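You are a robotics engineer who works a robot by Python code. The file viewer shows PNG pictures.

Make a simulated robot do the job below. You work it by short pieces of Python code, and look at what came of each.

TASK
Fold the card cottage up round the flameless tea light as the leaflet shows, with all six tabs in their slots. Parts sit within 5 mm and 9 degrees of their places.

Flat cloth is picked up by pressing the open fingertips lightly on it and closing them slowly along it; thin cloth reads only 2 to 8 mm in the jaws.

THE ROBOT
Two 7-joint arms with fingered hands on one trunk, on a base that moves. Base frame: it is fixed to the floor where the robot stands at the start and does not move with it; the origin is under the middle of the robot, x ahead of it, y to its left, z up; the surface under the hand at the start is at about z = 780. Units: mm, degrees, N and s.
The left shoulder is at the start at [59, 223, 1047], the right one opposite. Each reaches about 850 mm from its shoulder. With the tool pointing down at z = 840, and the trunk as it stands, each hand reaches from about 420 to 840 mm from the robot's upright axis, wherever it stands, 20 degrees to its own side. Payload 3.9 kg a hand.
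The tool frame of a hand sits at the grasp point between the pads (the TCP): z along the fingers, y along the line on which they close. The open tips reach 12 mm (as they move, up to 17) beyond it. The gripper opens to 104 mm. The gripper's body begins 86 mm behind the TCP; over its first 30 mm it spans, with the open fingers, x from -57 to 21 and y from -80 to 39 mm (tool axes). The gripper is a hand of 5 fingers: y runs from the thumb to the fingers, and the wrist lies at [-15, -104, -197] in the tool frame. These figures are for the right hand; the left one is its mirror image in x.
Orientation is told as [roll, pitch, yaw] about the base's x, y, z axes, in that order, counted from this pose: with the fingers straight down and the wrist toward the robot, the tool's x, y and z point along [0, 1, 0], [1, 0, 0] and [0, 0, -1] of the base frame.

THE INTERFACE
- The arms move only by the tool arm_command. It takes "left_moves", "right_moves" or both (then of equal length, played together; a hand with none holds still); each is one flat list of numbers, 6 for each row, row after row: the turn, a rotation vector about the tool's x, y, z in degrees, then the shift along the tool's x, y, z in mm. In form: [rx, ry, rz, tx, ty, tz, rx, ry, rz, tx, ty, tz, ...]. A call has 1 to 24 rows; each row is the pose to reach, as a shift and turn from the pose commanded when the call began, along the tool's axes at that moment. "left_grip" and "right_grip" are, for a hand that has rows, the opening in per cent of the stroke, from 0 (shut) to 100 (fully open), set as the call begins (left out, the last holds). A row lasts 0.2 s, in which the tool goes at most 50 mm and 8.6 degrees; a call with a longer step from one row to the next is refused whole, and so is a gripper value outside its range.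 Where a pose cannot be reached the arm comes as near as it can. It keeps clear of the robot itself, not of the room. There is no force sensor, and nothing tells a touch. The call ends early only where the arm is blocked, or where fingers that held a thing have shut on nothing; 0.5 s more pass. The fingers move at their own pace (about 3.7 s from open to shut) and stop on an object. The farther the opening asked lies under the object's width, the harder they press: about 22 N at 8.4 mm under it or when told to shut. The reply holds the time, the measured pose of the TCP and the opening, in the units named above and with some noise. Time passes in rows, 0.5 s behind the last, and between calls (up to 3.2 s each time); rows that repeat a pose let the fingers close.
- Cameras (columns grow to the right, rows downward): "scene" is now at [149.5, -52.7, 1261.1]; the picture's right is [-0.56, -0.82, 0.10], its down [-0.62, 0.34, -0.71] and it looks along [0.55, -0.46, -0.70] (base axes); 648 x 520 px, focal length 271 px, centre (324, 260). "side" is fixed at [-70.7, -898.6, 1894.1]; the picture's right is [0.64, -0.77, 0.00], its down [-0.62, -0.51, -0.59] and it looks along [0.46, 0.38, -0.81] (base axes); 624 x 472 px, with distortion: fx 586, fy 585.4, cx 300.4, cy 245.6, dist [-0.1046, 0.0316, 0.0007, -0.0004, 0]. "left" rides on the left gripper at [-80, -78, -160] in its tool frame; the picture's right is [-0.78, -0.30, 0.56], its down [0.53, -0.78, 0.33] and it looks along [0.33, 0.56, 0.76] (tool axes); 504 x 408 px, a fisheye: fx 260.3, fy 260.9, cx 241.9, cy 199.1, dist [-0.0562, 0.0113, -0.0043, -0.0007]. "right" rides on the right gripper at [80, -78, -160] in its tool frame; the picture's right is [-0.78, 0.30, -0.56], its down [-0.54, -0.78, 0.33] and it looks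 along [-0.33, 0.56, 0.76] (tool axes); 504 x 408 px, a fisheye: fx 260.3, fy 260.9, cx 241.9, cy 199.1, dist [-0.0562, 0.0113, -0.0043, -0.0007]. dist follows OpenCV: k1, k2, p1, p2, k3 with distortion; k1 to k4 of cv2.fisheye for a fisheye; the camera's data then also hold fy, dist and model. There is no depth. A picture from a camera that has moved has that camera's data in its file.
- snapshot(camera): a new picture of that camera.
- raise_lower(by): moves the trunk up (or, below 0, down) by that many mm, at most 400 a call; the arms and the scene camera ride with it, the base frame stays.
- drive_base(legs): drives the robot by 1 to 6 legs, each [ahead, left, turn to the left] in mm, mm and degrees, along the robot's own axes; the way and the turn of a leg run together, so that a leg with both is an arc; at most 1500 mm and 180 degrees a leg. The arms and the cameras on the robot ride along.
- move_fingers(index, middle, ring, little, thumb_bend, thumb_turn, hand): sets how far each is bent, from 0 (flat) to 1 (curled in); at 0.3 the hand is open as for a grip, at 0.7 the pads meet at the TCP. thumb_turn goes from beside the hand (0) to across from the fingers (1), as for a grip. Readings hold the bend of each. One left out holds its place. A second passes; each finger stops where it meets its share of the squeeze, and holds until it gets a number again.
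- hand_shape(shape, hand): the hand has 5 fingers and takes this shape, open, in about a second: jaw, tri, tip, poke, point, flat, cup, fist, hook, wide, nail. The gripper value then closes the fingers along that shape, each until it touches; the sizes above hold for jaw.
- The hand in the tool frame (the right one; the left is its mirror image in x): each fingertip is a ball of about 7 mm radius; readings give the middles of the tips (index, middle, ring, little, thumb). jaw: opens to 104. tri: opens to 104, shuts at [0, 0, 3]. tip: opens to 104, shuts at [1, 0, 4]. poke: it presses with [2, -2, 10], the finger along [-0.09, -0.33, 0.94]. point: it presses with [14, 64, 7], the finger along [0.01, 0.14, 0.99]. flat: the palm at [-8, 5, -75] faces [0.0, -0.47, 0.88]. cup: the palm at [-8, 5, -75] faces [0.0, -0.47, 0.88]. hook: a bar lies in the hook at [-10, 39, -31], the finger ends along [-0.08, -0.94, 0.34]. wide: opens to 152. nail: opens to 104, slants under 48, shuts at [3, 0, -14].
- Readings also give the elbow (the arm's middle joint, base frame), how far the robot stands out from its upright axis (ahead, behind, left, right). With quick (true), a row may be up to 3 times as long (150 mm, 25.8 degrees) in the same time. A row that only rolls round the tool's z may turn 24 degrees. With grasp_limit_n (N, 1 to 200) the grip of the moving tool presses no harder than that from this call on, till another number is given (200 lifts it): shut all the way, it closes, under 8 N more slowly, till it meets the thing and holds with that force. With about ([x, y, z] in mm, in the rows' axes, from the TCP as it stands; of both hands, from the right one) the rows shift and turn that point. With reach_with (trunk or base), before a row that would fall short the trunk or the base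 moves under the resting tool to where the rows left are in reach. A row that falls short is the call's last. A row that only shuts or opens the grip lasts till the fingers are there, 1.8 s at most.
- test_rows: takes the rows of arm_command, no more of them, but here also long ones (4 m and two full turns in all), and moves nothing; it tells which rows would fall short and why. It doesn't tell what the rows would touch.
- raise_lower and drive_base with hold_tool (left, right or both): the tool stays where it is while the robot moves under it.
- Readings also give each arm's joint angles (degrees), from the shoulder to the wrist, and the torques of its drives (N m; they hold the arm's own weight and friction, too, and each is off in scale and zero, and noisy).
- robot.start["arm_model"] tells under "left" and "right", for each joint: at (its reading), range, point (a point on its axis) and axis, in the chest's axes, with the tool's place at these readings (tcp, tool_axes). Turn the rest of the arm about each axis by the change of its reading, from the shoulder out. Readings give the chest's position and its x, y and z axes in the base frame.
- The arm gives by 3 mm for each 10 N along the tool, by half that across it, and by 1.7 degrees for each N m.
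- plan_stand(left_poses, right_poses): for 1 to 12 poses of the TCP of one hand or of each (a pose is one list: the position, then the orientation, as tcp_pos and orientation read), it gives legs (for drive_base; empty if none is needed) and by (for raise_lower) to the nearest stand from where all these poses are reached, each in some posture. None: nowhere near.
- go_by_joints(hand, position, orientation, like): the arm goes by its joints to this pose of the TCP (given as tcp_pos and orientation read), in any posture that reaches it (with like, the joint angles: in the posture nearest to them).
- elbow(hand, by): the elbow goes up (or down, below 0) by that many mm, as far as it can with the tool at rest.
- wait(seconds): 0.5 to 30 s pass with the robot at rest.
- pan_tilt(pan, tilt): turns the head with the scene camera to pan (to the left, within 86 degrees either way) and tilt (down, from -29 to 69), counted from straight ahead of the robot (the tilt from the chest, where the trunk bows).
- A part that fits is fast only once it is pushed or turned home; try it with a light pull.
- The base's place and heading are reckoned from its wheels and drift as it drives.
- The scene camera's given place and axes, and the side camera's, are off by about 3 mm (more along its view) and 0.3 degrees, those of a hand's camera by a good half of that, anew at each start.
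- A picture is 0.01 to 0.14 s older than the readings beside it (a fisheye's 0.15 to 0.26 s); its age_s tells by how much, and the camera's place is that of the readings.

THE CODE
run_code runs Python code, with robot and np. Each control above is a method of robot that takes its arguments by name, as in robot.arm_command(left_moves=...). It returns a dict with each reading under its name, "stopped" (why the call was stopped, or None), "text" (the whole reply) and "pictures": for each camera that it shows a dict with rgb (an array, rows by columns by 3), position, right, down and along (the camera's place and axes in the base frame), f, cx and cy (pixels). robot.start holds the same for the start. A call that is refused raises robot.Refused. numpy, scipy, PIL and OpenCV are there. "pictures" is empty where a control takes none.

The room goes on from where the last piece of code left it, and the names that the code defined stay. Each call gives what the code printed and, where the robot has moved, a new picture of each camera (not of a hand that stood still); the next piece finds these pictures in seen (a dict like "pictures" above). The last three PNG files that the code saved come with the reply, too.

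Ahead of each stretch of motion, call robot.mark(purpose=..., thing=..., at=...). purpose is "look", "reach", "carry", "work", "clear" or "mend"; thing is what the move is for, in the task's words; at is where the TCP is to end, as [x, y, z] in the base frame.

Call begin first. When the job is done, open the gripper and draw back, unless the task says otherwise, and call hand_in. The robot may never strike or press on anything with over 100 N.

Request:
begin()

```text
The code runs in /workdir/runs/start0.
time: 0.0
left_tcp_pos: [497.6, -73.6, 992.6]
left_orientation: [0.2, 0.1, 0.0]
left_opening: 103.7
left_shape: jaw
left_bend: [0.3, 0.3, 0.3, 0.3, 0.3, 0.97]
left_fingertips: [[-5.7, 58.6, 2.8], [10.6, 58.9, 4.1], [28.1, 60.3, 0.5], [43.6, 57.1, -19.0], [-0.1, -59.2, 1.5]]
left_joint angles: [96.8, 0.2, -60.1, 94.2, 47.3, -115.2, 73.0]
left_joint torques: [15.53, -0.09, 6.69, 1.4, -0.64, 0.34, 0.03]
left_elbow: [383.3, 207.3, 1038.9]
right_tcp_pos: [332.4, -429.2, 1031.9]
right_orientation: [0.1, 0.1, 0.0]
right_opening: 103.4
right_shape: jaw
right_bend: [0.3, 0.3, 0.3, 0.3, 0.3, 0.97]
right_fingertips: [[6.1, 58.0, 2.8], [-11.4, 58.8, 3.4], [-27.3, 59.0, 0.4], [-43.2, 56.7, -18.9], [-0.4, -59.2, 2.6]]
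right_joint angles: [56.5, 128.2, -27.8, 124.2, 116.7, -58.7, 13.7]
right_joint torques: [1.07, 7.02, 5.07, -3.24, -0.26, 0.71, -0.04]
right_elbow: [-73.1, -484.8, 1196.7]
trunk travel left (down, up): [-172.0, 219.0]
robot x, y, heading: [4.3, -1.4, 0.1]
stands out: [574.0, 425.0, 285.0, 562.0]
chest position: [22.2, -1.8, 1053.9]
chest axes: [[0.9852, 0.0004, -0.1716], [0.0, 1.0, 0.0022], [0.1716, -0.0022, 0.9852]]
head pan, tilt: [-34.9, 36.4]
at 0 s; pictures: scene, right, left, side
```

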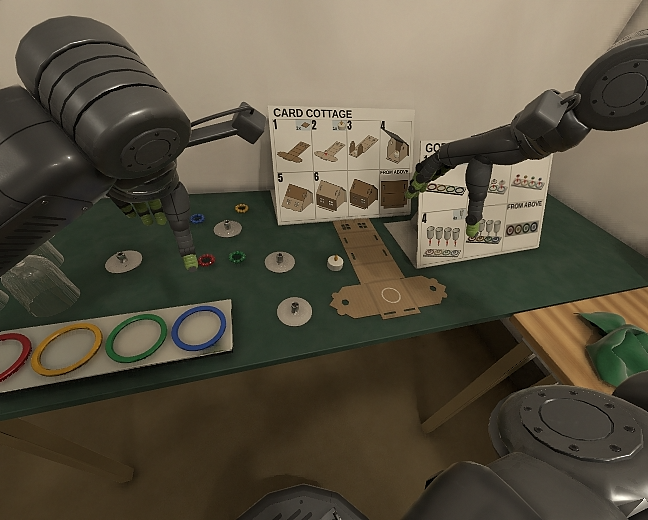

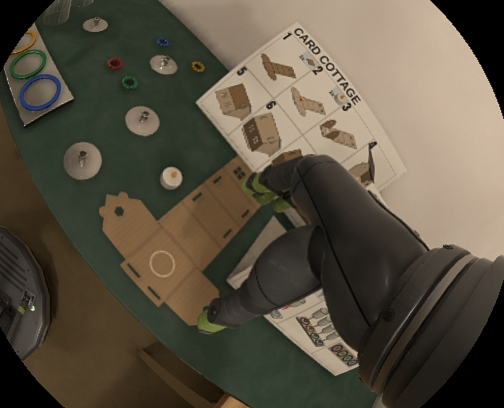

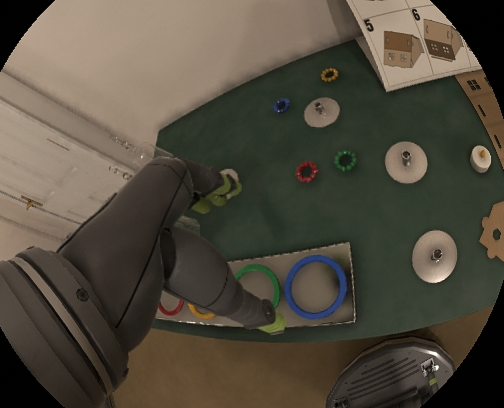

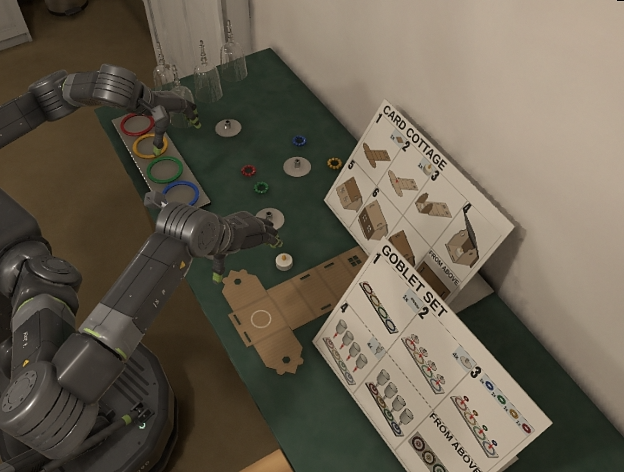

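```python
import cv2, json
from PIL import Image
S=robot.start
print(S.keys())
P=S['pictures']
for k,v in P.items():
    print(k,{a:(b if a!='rgb' else b.shape) for a,b in v.items()})
print(json.dumps(S['arm_model']))
def crop(p,box,s,name):
    im=Image.fromarray(p['rgb'] if isinstance(p,dict) else p).crop(box)
    im=im.resize((int(im.width*s),int(im.height*s)),Image.LANCZOS); im.save(name)
crop(P['scene'],(260,95,430,230),7,'a.png')
crop(P['side'],(310,90,530,310),5,'b.png')
crop(P['right'],(180,10,420,220),5,'c.png')
```

```text
dict_keys(['stopped', 'text', 'time', 'left_tcp_pos', 'left_orientation', 'left_opening', 'left_shape', 'left_bend', 'left_fingertips', 'left_joint angles', 'left_joint torques', 'left_elbow', 'right_tcp_pos', 'right_orientation', 'right_opening', 'right_shape', 'right_bend', 'right_fingertips', 'right_joint angles', 'right_joint torques', 'right_elbow', 'trunk travel left (down, up)', 'robot x, y, heading', 'stands out', 'chest position', 'chest axes', 'head pan, tilt', 'pictures', 'arm_model'])
scene {'position': array([ 149.5,  -52.7, 1261.1]), 'right': array([-0.5639, -0.8202,  0.0964]), 'down': array([-0.6175,  0.3412, -0.7087]), 'along': array([ 0.5484, -0.4592, -0.6989]), 'f': 270.8, 'cx': 324.0, 'cy': 260.0, 'age_s': 0.032, 'rgb': (520, 648, 3)}
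right {'position': array([ 254. , -348.8, 1191.4]), 'right': array([ 0.2971, -0.7757,  0.5569]), 'down': array([-0.7769, -0.5355, -0.3314]), 'along': array([ 0.5552, -0.3341, -0.7617]), 'f': 260.3, 'cx': 241.9, 'cy': 199.1, 'fy': 260.9, 'dist': array([-0.0562,  0.0113, -0.0043, -0.0007]), 'model': 'fisheye', 'age_s': 0.219, 'rgb': (408, 504, 3)}
left {'position': array([ 421. , -155.2, 1153.9]), 'right': array([-0.2963, -0.7758, -0.557 ]), 'down': array([-0.7771,  0.5349, -0.3315]), 'along': array([ 0.5552,  0.3347, -0.7614]), 'f': 260.3, 'cx': 241.9, 'cy': 199.1, 'fy': 260.9, 'dist': array([-0.0562,  0.0113, -0.0043, -0.0007]), 'model': 'fisheye', 'age_s': 0.206, 'rgb': (408, 504, 3)}
side {'position': array([ -70.7, -898.6, 1894.1]), 'right': array([ 0.6356, -0.772 ,  0.    ]), 'down': array([-0.6229, -0.5128, -0.5908]), 'along': array([ 0.4561,  0.3755, -0.8068]), 'f': 586.0, 'cx': 300.4, 'cy': 245.6, 'fy': 585.4, 'dist': array([-0.1046,  0.0316,  0.0007, -0.0004,  0.    ]), 'model': 'radial', 'age_s': 0.096, 'rgb': (472, 624, 3)}
{"left": {"at": [96.83, 0.16, -60.12, 94.19, 47.33, -115.18, 73.02], "range": [[-66.0, 170.0], [-23.0, 147.0], [-147.0, 147.0], [2.0, 144.0], [-164.0, 164.0], [-115.0, 115.0], [-172.0, 172.0]], "point": [[39.2, 155.8, 0.2], [39.2, 225.4, 0.0], [136.8, 225.6, 11.8], [363.3, 208.9, 49.2], [370.5, 124.1, 99.4], [343.7, -53.5, 199.5], [383.9, -53.7, 161.9]], "axis": [[-0.0004, -1.0, 0.0022], [-0.1197, 0.0022, 0.9928], [-0.9928, -0.0026, -0.1197], [0.105, -0.5001, -0.8596], [0.13, 0.8638, -0.4867], [-0.6539, -0.2943, -0.697], [-0.7298, 0.0024, 0.6836]], "slides": [false, false, false, false, false, false, false], "tcp": [480.4, -69.1, 23.1], "tool_axes": [[0.0002, 1.0, -0.0033], [0.9852, 0.0004, 0.1715], [0.1715, -0.0033, -0.9852]]}, "right": {"at":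 [56.52, 128.18, -27.84, 124.2, 116.65, -58.74, 13.72], "range": [[-66.0, 170.0], [-23.0, 147.0], [-147.0, 147.0], [2.0, 144.0], [-164.0, 164.0], [-115.0, 115.0], [-172.0, 172.0]], "point": [[39.1, -151.2, 0.8], [39.1, -220.7, 1.0], [-11.7, -297.9, 34.6], [-114.1, -483.7, 123.9], [-22.2, -480.3, 159.8], [172.4, -438.5, 211.5], [212.6, -438.6, 173.9]], "axis": [[-0.0004, -1.0, 0.0022], [-0.551, -0.0016, -0.8345], [-0.5161, -0.7852, 0.3423], [-0.3225, 0.5483, 0.7716], [0.9464, 0.2033, 0.251], [0.1618, -0.9709, 0.1763], [0.73, -0.0024, -0.6834]], "slides": [false, false, false, false, false, false, false], "tcp": [309.2, -424.1, 35.0], "tool_axes": [[0.0003, 1.0, -0.0032], [0.9851, 0.0003, 0.1717], [0.1717, -0.0032, -0.9851]]}}
at 0 s; pictures: a.png, b.png, c.png
```

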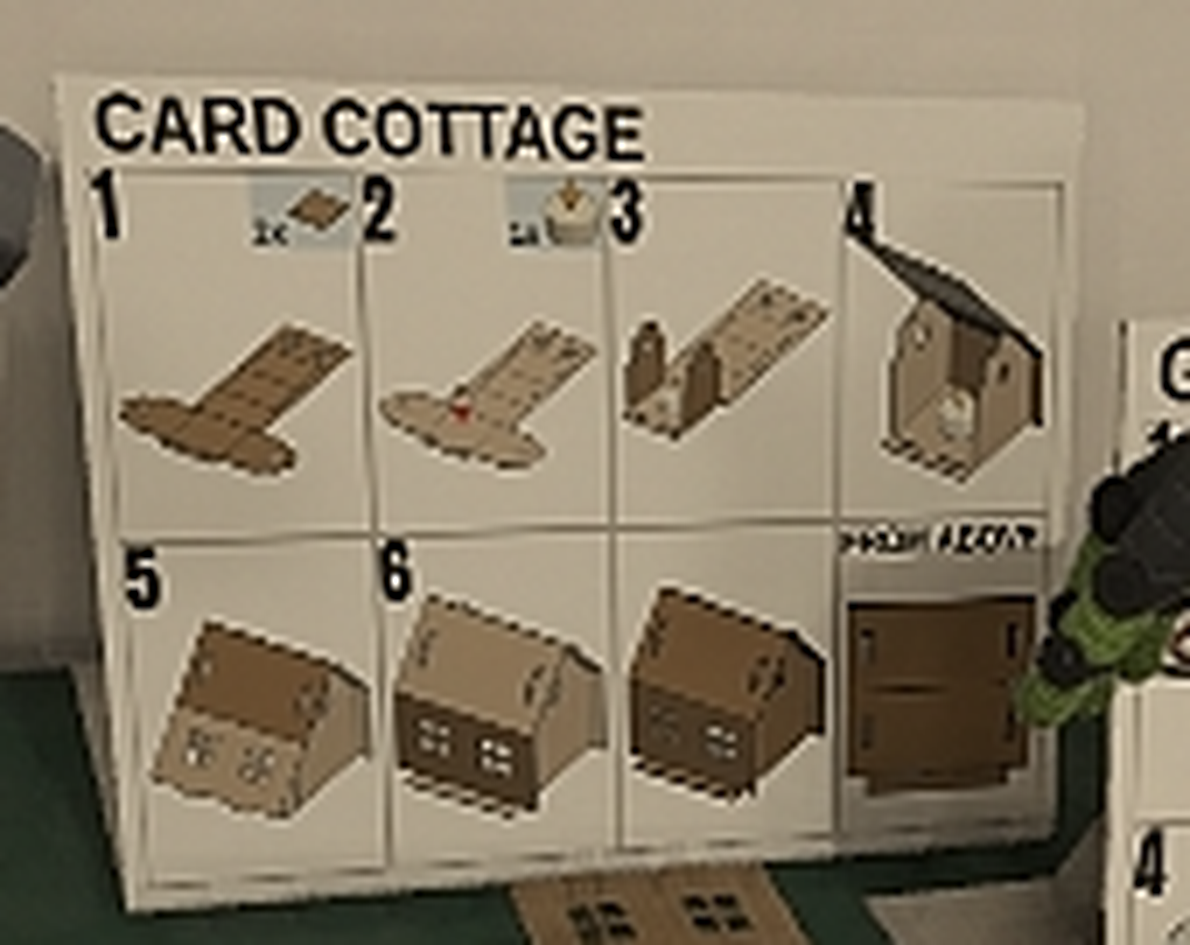

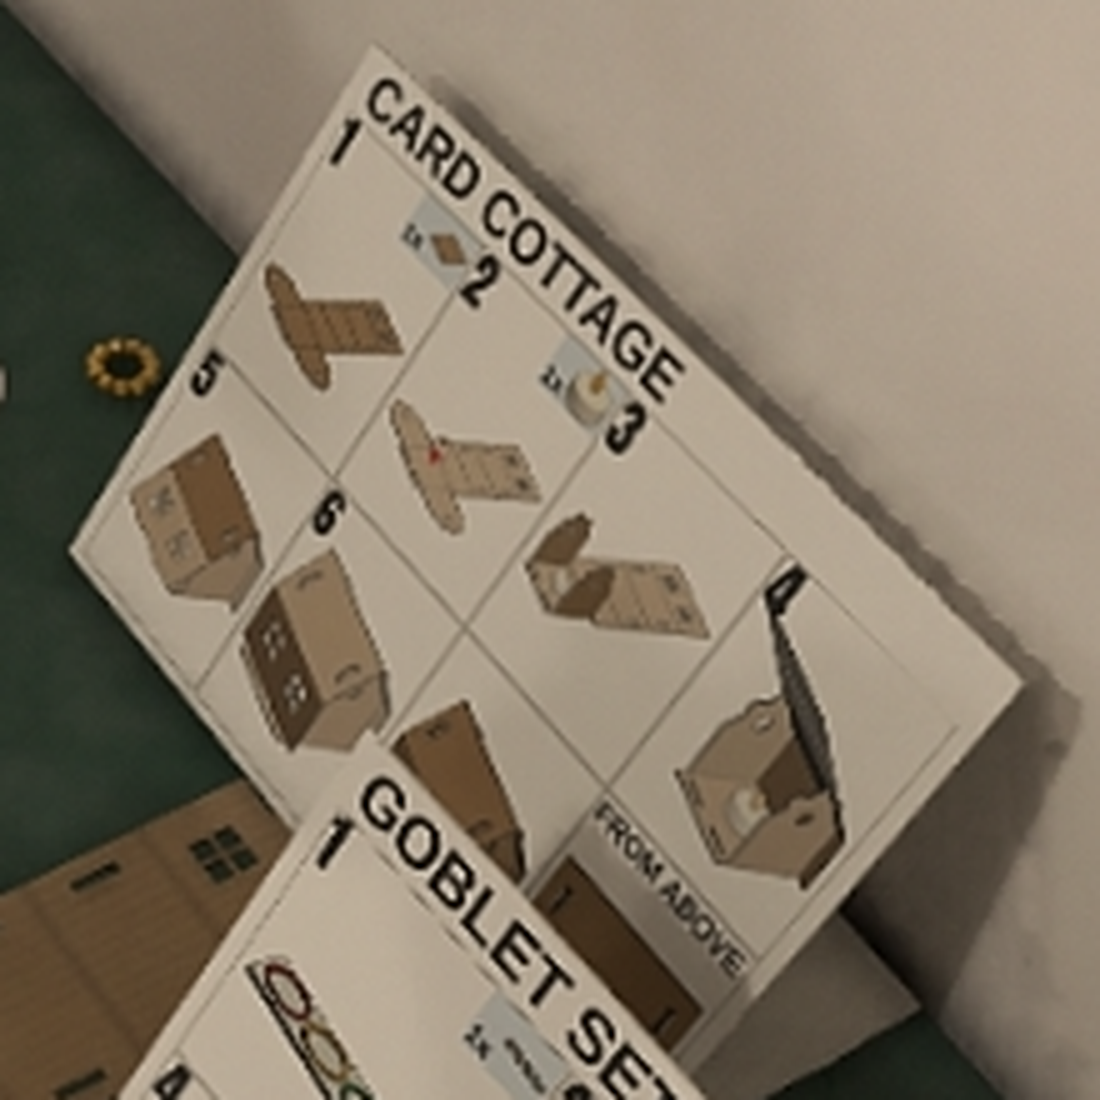

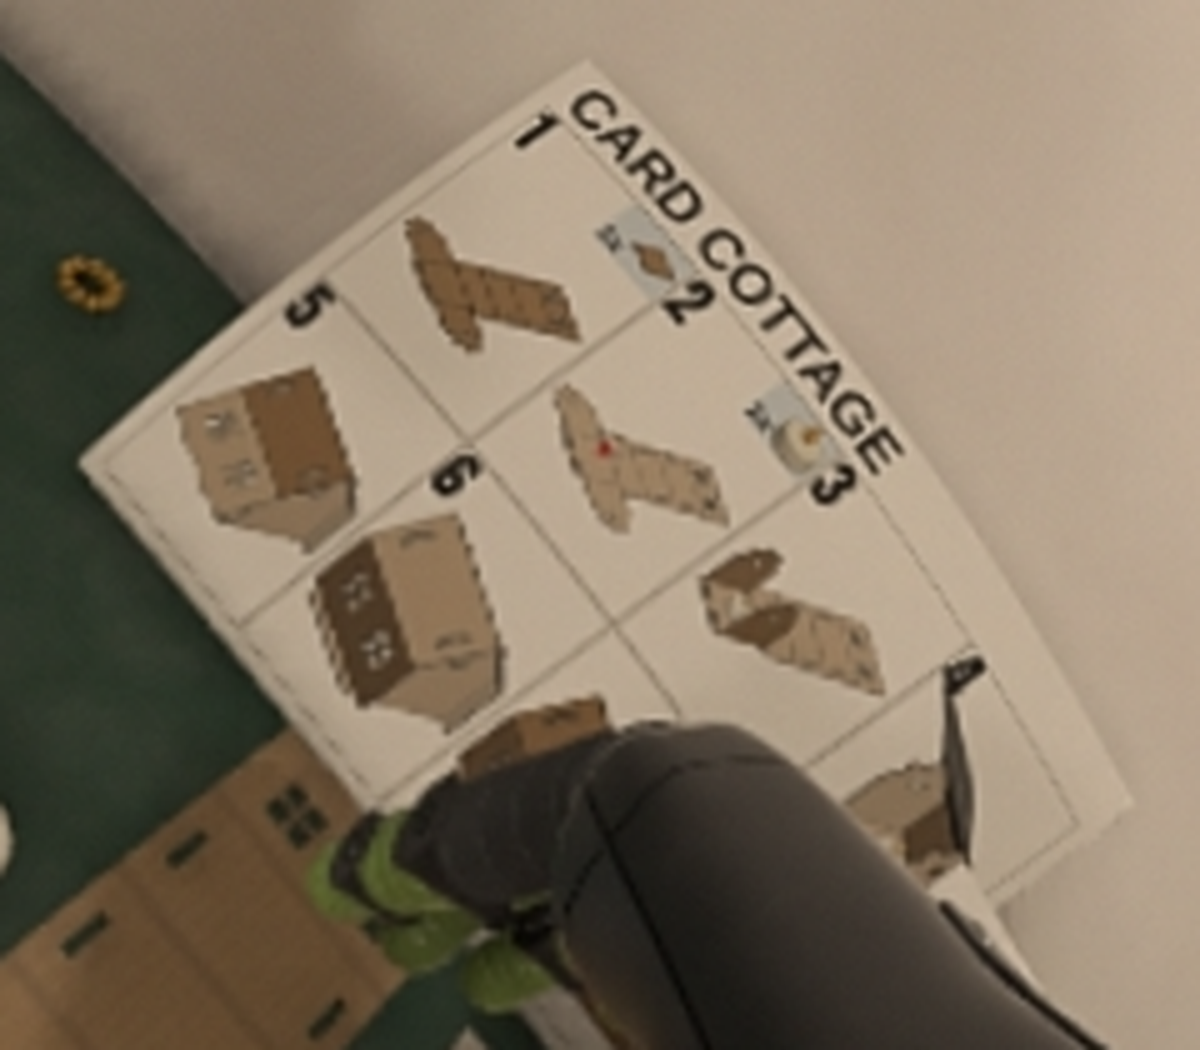

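```python
def proj(p,X):
    X=np.asarray(X,float); sh=X.shape[:-1]; X=X.reshape(-1,3)-p['position']
    x=X@p['right']; y=X@p['down']; z=X@p['along']
    m=p.get('model'); fy=p.get('fy',p['f'])
    if m=='fisheye':
        r=np.hypot(x,y); th=np.arctan2(r,z); k=p['dist']
        td=th*(1+k[0]*th**2+k[1]*th**4+k[2]*th**6+k[3]*th**8)
        u=td*x/np.maximum(r,1e-9); v=td*y/np.maximum(r,1e-9)
    else:
        u=x/z; v=y/z
        if m=='radial':
            k1,k2,p1,p2,k3=p['dist']; r2=u*u+v*v; d=1+k1*r2+k2*r2**2+k3*r2**3
            u,v=u*d+2*p1*u*v+p2*(r2+2*u*u), v*d+p1*(r2+2*v*v)+2*p2*u*v
    return np.stack([u*p['f']+p['cx'],v*fy+p['cy']],-1).reshape(*sh,2)
def ray(p,uv):
    m=p.get('model'); fy=p.get('fy',p['f'])
    K=np.array([[p['f'],0,p['cx']],[0,fy,p['cy']],[0,0,1]])
    q=np.array(uv,float).reshape(1,1,2)
    if m=='fisheye': n=cv2.fisheye.undistortPoints(q,K,np.array(p['dist']).reshape(4,1))[0,0]
    elif m=='radial': n=cv2.undistortPoints(q,K,np.array(p['dist']))[0,0]
    else: n=[(uv[0]-p['cx'])/p['f'],(uv[1]-p['cy'])/fy]
    d=n[0]*p['right']+n[1]*p['down']+p['along']; return d/np.linalg.norm(d)
def onz(p,uv,z=780):
    d=ray(p,uv); return p['position']+d*(z-p['position'][2])/d[2]
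def tri(obs):
    A=np.zeros((3,3)); b=np.zeros(3)
    for p,uv in obs:
        d=ray(p,uv); M=np.eye(3)-np.outer(d,d); A+=M; b+=M@p['position']
    X=np.linalg.solve(A,b)
    return X,[np.round(proj(p,X)-np.array(uv),1) for p,uv in obs]
def ortho(p,x0,x1,y0,y1,z=780,s=2,name=None,grid=50):
    # up=+x, right=-y
    xs=x1-np.arange(int((x1-x0)*s))/s; ys=y1-np.arange(int((y1-y0)*s))/s
    X,Y=np.meshgrid(xs,ys,indexing='ij')
    uv=proj(p,np.stack([X,Y,np.full_like(X,z)],-1)).astype(np.float32)
    im=cv2.remap(p['rgb'],uv[...,0],uv[...,1],cv2.INTER_CUBIC)
    im=np.clip(im,0,255).astype(np.uint8)
    if grid:
        for x in range(int(np.ceil(x0/grid))*grid,x1,grid):
            for y in range(int(np.ceil(y0/grid))*grid,y1,grid):
                cv2.drawMarker(im,(int((y1-y)*s),int((x1-x)*s)),(0,255,255),cv2.MARKER_CROSS,6,1)
            cv2.putText(im,str(x),(0,int((x1-x)*s)),0,0.4,(255,255,0))
        for y in range(int(np.ceil(y0/grid))*grid,y1,grid):
            cv2.putText(im,str(y),(int((y1-y)*s)-15,10),0,0.4,(255,255,0))
    if name: Image.fromarray(im).save(name)
    return im
def avg(cam,n=8):
    ps=[robot.snapshot(camera=cam)['pictures'][cam] for i in range(n)]
    p=dict(ps[0]); p['rgbf']=np.mean([q['rgb'].astype(np.float32) for q in ps],0); p['rgb']=np.clip(p['rgbf']+.5,0,255).astype(np.uint8)
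    for k in ['position','right','down','along']: p[k]=np.mean([q[k] for q in ps],0)
    return p
A0={c:avg(c) for c in ['scene','side','right','left']}
for c,n in zip(['scene','side','right'],'abc'):
    ortho(A0[c],180,700,-680,-150,name=n+'.png')
```

```text
at 0 s; pictures: a.png, b.png, c.png
```

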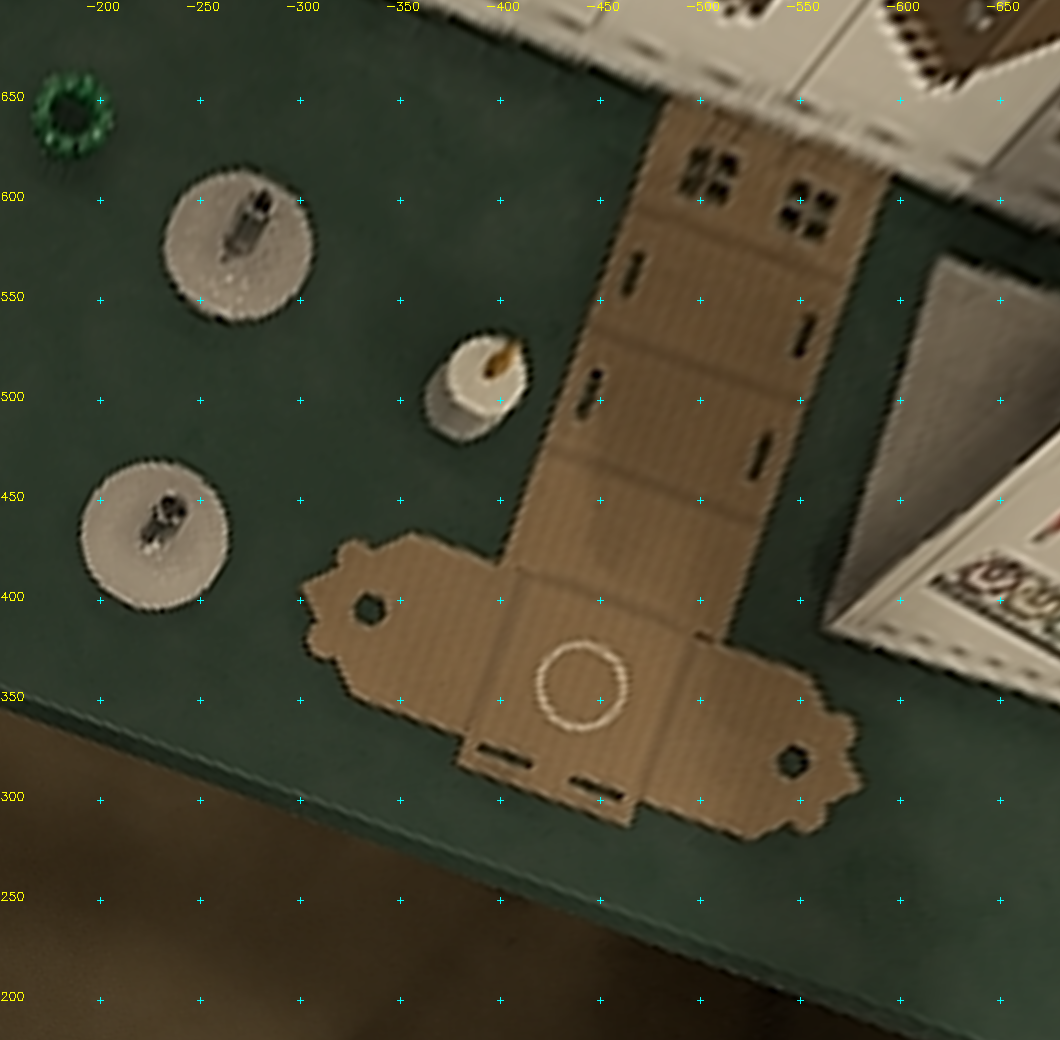

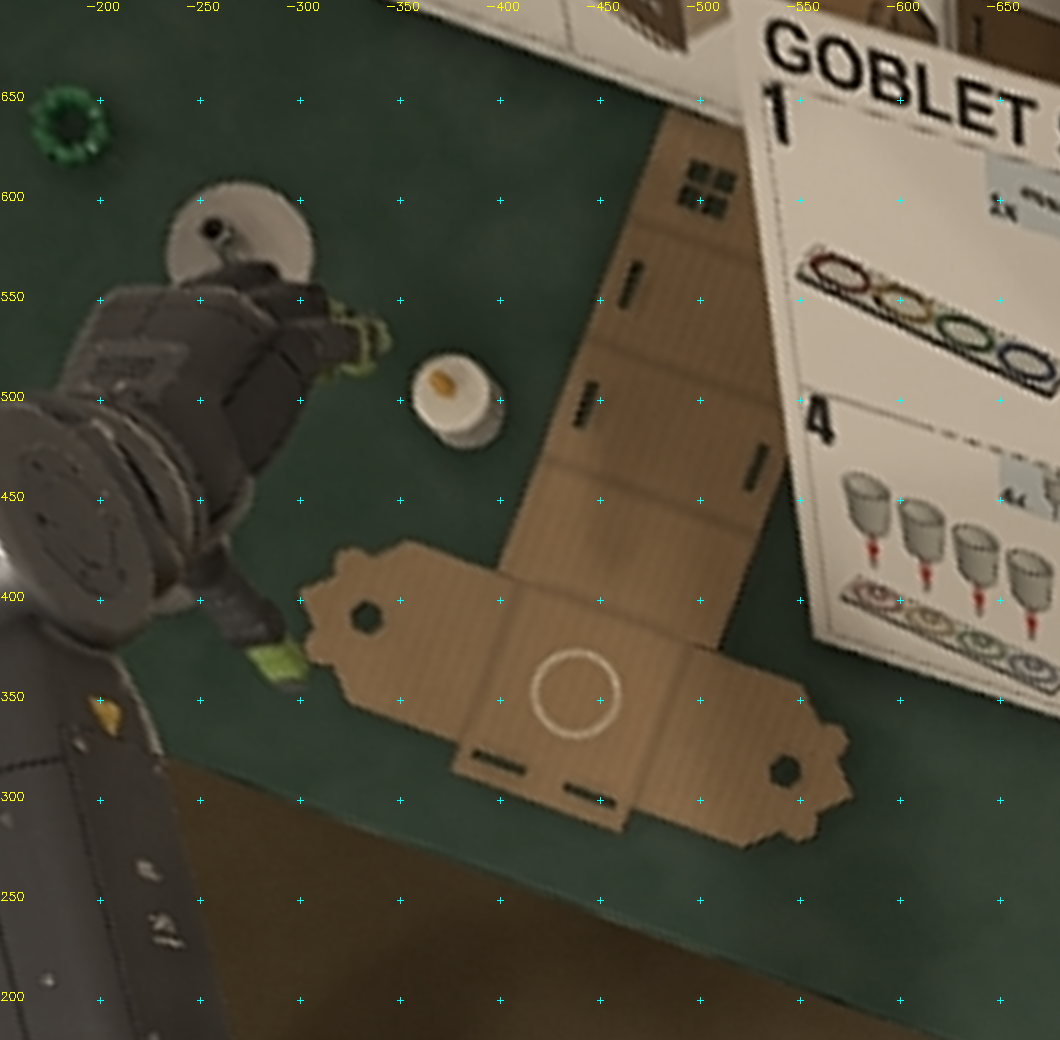

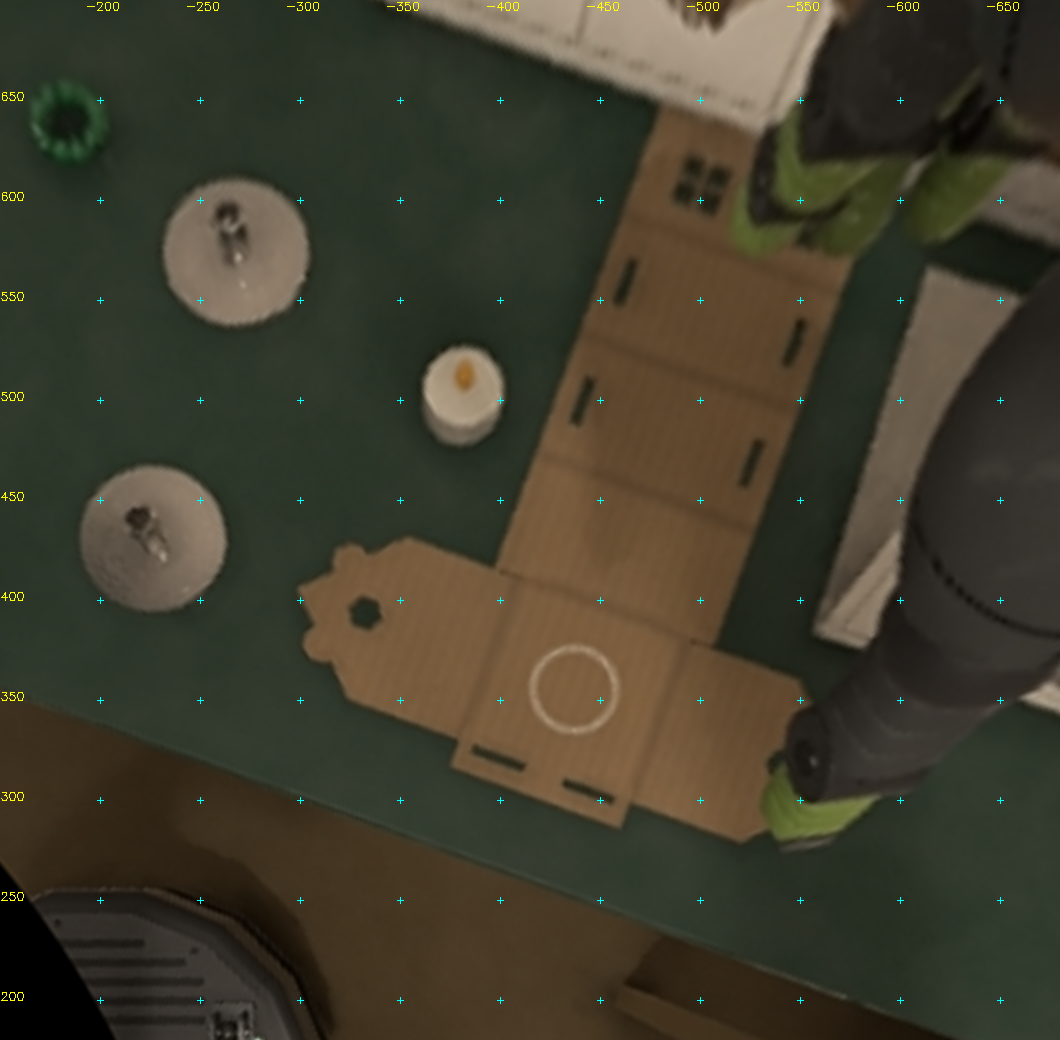

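```python
def Rz(a):
    a=np.radians(a); return np.array([[np.cos(a),-np.sin(a),0],[np.sin(a),np.cos(a),0],[0,0,1]])
C0=np.array([355.,-437.5,780]); CA=-19.7
def W(q): return C0+np.asarray(q,float)@Rz(CA).T
def Cq(X): return (np.asarray(X,float)-C0)@Rz(CA)
def orthoC(p,x0,x1,y0,y1,z=0,s=3,name=None,grid=20,gain=1.5):
    xs=x1-np.arange(int((x1-x0)*s))/s; ys=y1-np.arange(int((y1-y0)*s))/s
    X,Y=np.meshgrid(xs,ys,indexing='ij')
    uv=proj(p,W(np.stack([X,Y,np.full_like(X,z)],-1))).astype(np.float32)
    im=cv2.remap(p.get('rgbf',p['rgb']).astype(np.float32),uv[...,0],uv[...,1],cv2.INTER_CUBIC)
    im=np.clip(im*gain,0,255).astype(np.uint8)
    if grid:
        for x in range(int(np.ceil(x0/grid))*grid,x1,grid):
            for y in range(int(np.ceil(y0/grid))*grid,y1,grid):
                cv2.drawMarker(im,(int((y1-y)*s),int((x1-x)*s)),(0,255,255),cv2.MARKER_CROSS,4,1)
            cv2.putText(im,str(x),(0,int((x1-x)*s)+4),0,0.4,(255,255,0))
        for y in range(int(np.ceil(y0/grid))*grid,y1,grid):
            cv2.putText(im,str(y),(int((y1-y)*s)-12,10),0,0.4,(255,255,0))
    if name: Image.fromarray(im).save(name)
    return im
for c,n in zip(['scene','side','right'],'abc'):
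    orthoC(A0[c],-110,340,-170,170,name=n+'.png')
```

```text
at 0 s; pictures: a.png, b.png, c.png
```

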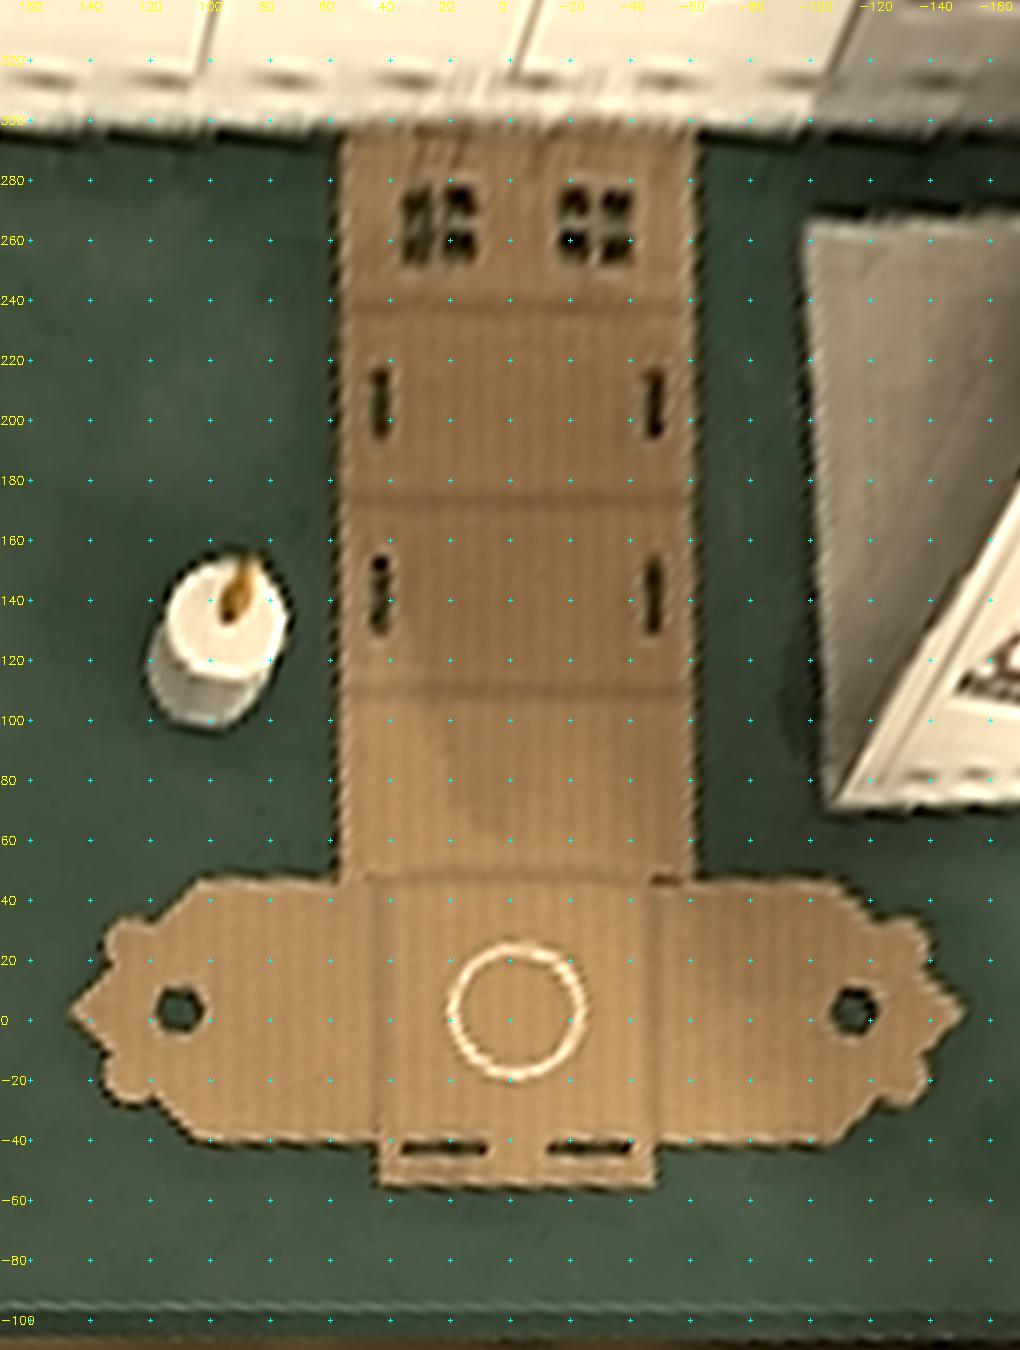

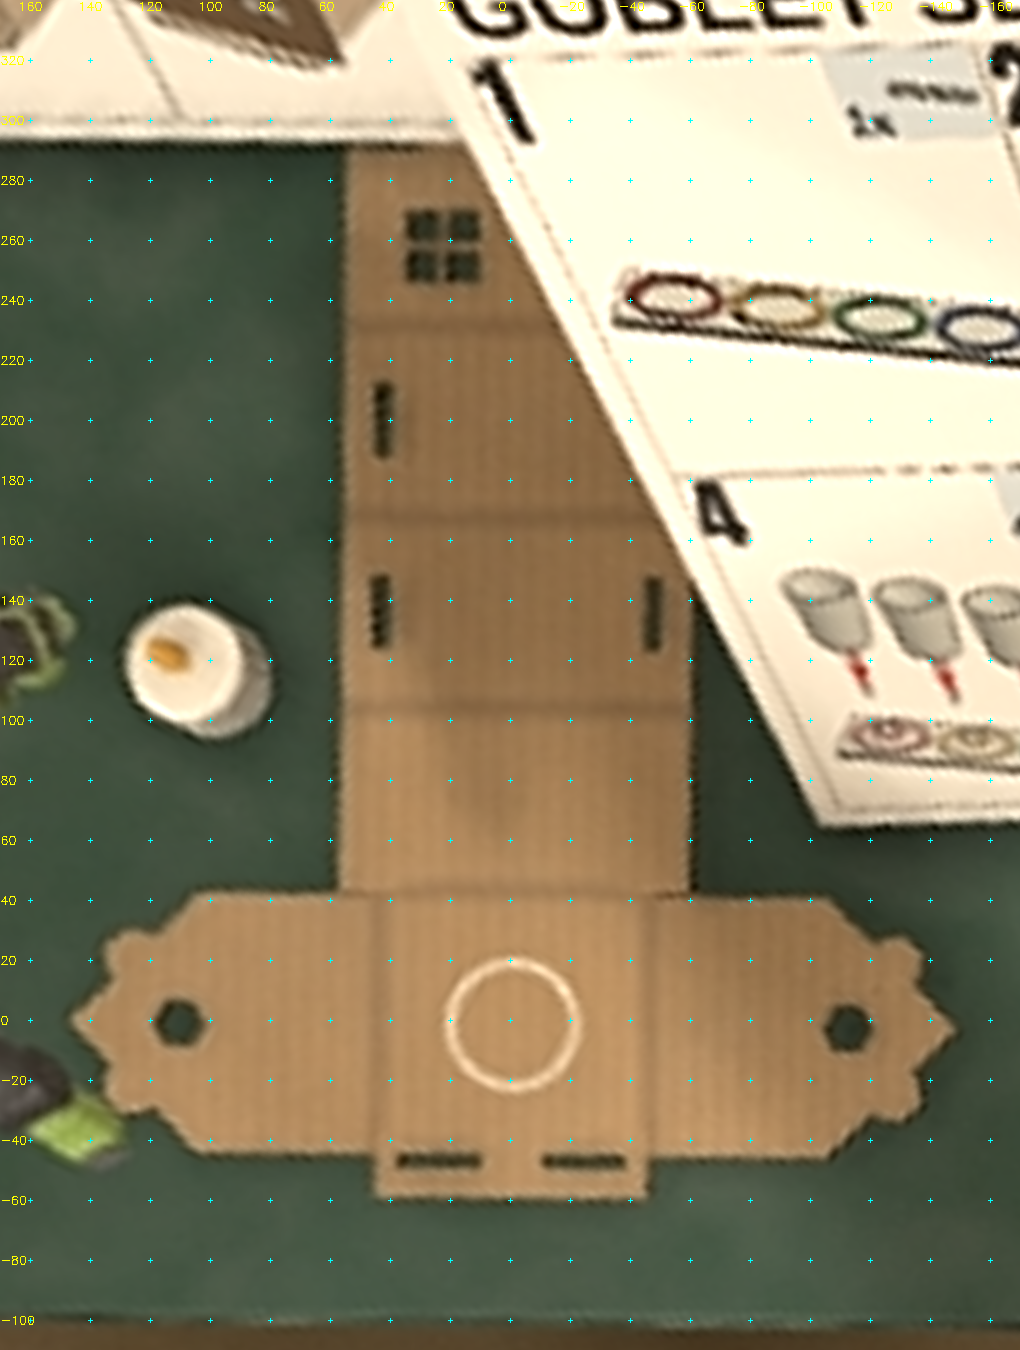

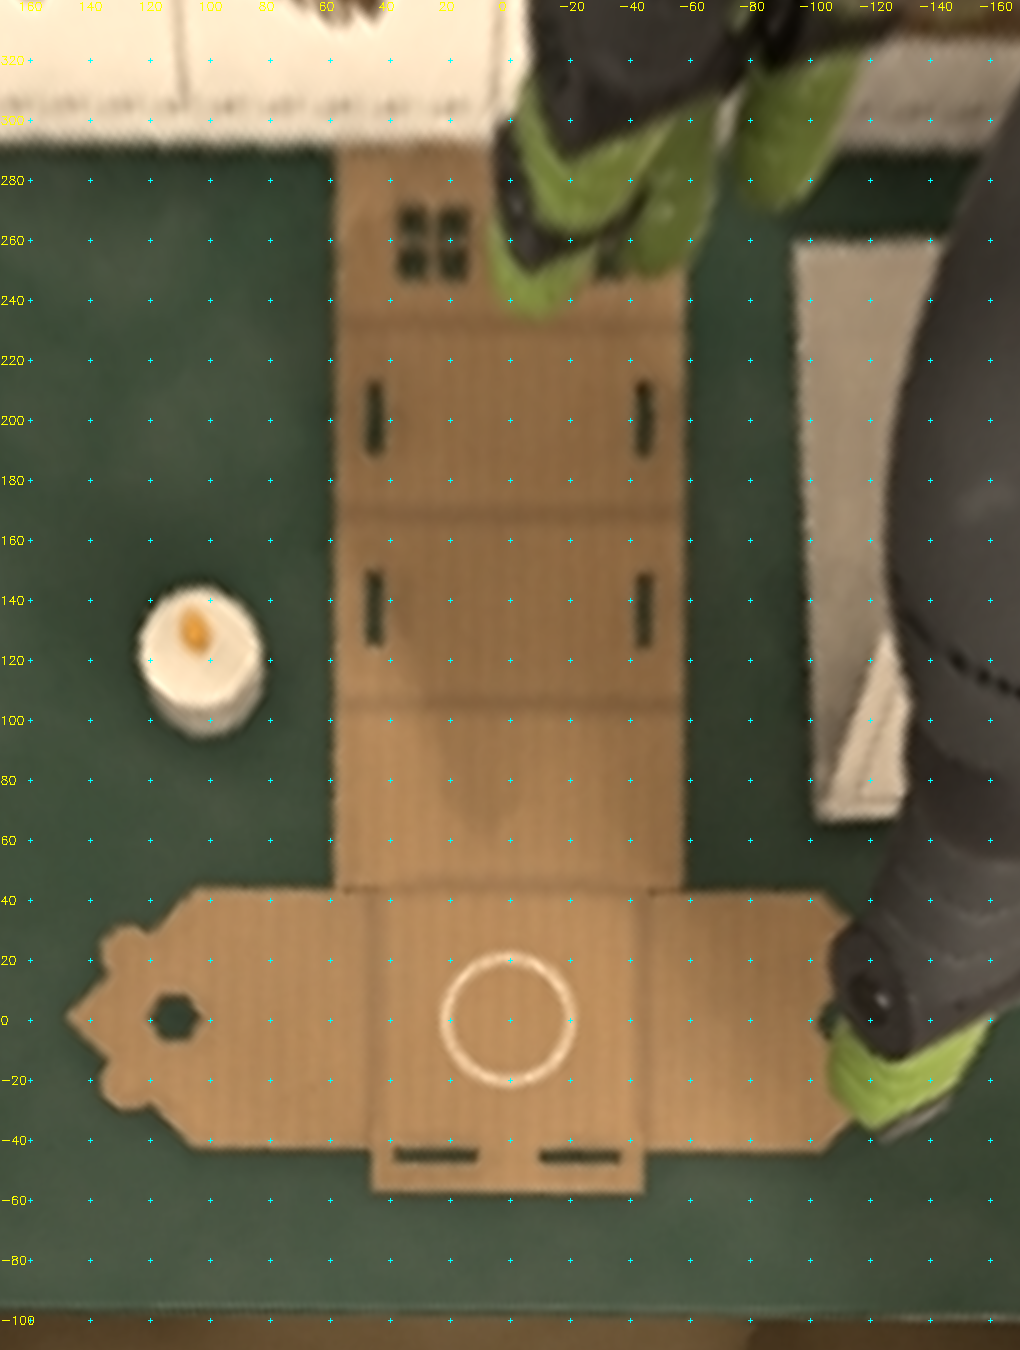

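```python
def cropg(p,box,s,name=None,gain=1.3,step=10,pts=None,lines=None):
    a=p.get('rgbf',p['rgb']).astype(np.float32)
    x0,y0,x1,y1=box
    M=np.array([[s,0,-x0*s],[0,s,-y0*s]],np.float32)
    im=cv2.warpAffine(a,M,(int((x1-x0)*s),int((y1-y0)*s)),flags=cv2.INTER_CUBIC)
    im=np.clip(255*(np.clip(im,0,255)/255*gain)**0.85,0,255).astype(np.uint8)
    if step:
        for x in range(int(np.ceil(x0/step))*step,int(x1),step):
            cv2.line(im,(int((x-x0)*s),0),(int((x-x0)*s),6),(0,255,255)); cv2.putText(im,str(x),(int((x-x0)*s)-12,18),0,0.38,(255,255,0))
        for y in range(int(np.ceil(y0/step))*step,int(y1),step):
            cv2.line(im,(0,int((y-y0)*s)),(6,int((y-y0)*s)),(0,255,255)); cv2.putText(im,str(y),(8,int((y-y0)*s)+4),0,0.38,(255,255,0))
    if pts is not None:
        for q in proj(p,np.array(pts)):
            cv2.drawMarker(im,(int((q[0]-x0)*s),int((q[1]-y0)*s)),(255,0,0),cv2.MARKER_CROSS,8,1)
    if lines is not None:
        for L in lines:
            q=((proj(p,np.array(L))-[x0,y0])*s*16).astype(np.int32)
            cv2.polylines(im,[q],False,(0,255,255),1,cv2.LINE_AA,4)
    if name: Image.fromarray(im).save(name)
    return im
sc,sd,rc,lc=[A0[k] for k in ['scene','side','right','left']]
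for nm,o in dict(lightTop=[(sc,(335.6,261)),(sd,(283.3,260)),(rc,(171.7,176)),(lc,(482,157))],
  gobTL=[(sc,(421,140.5)),(sd,(385.5,236.5))],cotTL=[(sc,(267.7,105.5)),(sd,(384.6,99)),(rc,(297.3,22))],
  cotTR=[(sc,(414.5,109.5)),(sd,(514.4,227)),(rc,(406.5,170))],cotBL=[(sc,(278.3,225)),(sd,(324,200)),(rc,(195.7,102))]).items():
    X,e=tri(o); print(nm,X.round(1),Cq(X).round(1),e)
cropg(sc,(400,260,648,460),4.5,'a.png',step=20)
cropg(sd,(0,280,320,472),3.5,'b.png',step=20)
cropg(rc,(0,200,280,408),4,'c.png',step=20)
```

```text
lightTop [ 496.3 -381.5  795.6] [114.2 100.4  15.6] [array([0.3, 0.4]), array([ 0.1, -1. ]), array([0.7, 0.7]), array([-0.3,  0.7])]
gobTL [ 527.7 -608.3 1043.6] [ 220.1 -102.6  263.6] [array([0.6, 1. ]), array([ 0.4, -1.4])]
cotTL [ 847.8 -386.6 1042.1] [446.8 214.  262.1] [array([0.9, 1.3]), array([ 0.1, -1.3]), array([-0. , -0.3])]
cotTR [ 703.2 -782.3 1042.5] [ 444.1 -207.3  262.5] [array([0.2, 1.3]), array([ 0.3, -1.9]), array([0.4, 0.3])]
cotBL [ 707.5 -334.3  779. ] [297.1 216.   -1. ] [array([0.1, 0.3]), array([-0.1, -0.4]), array([0.2, 0.2])]
at 0 s; pictures: a.png, b.png, c.png
```

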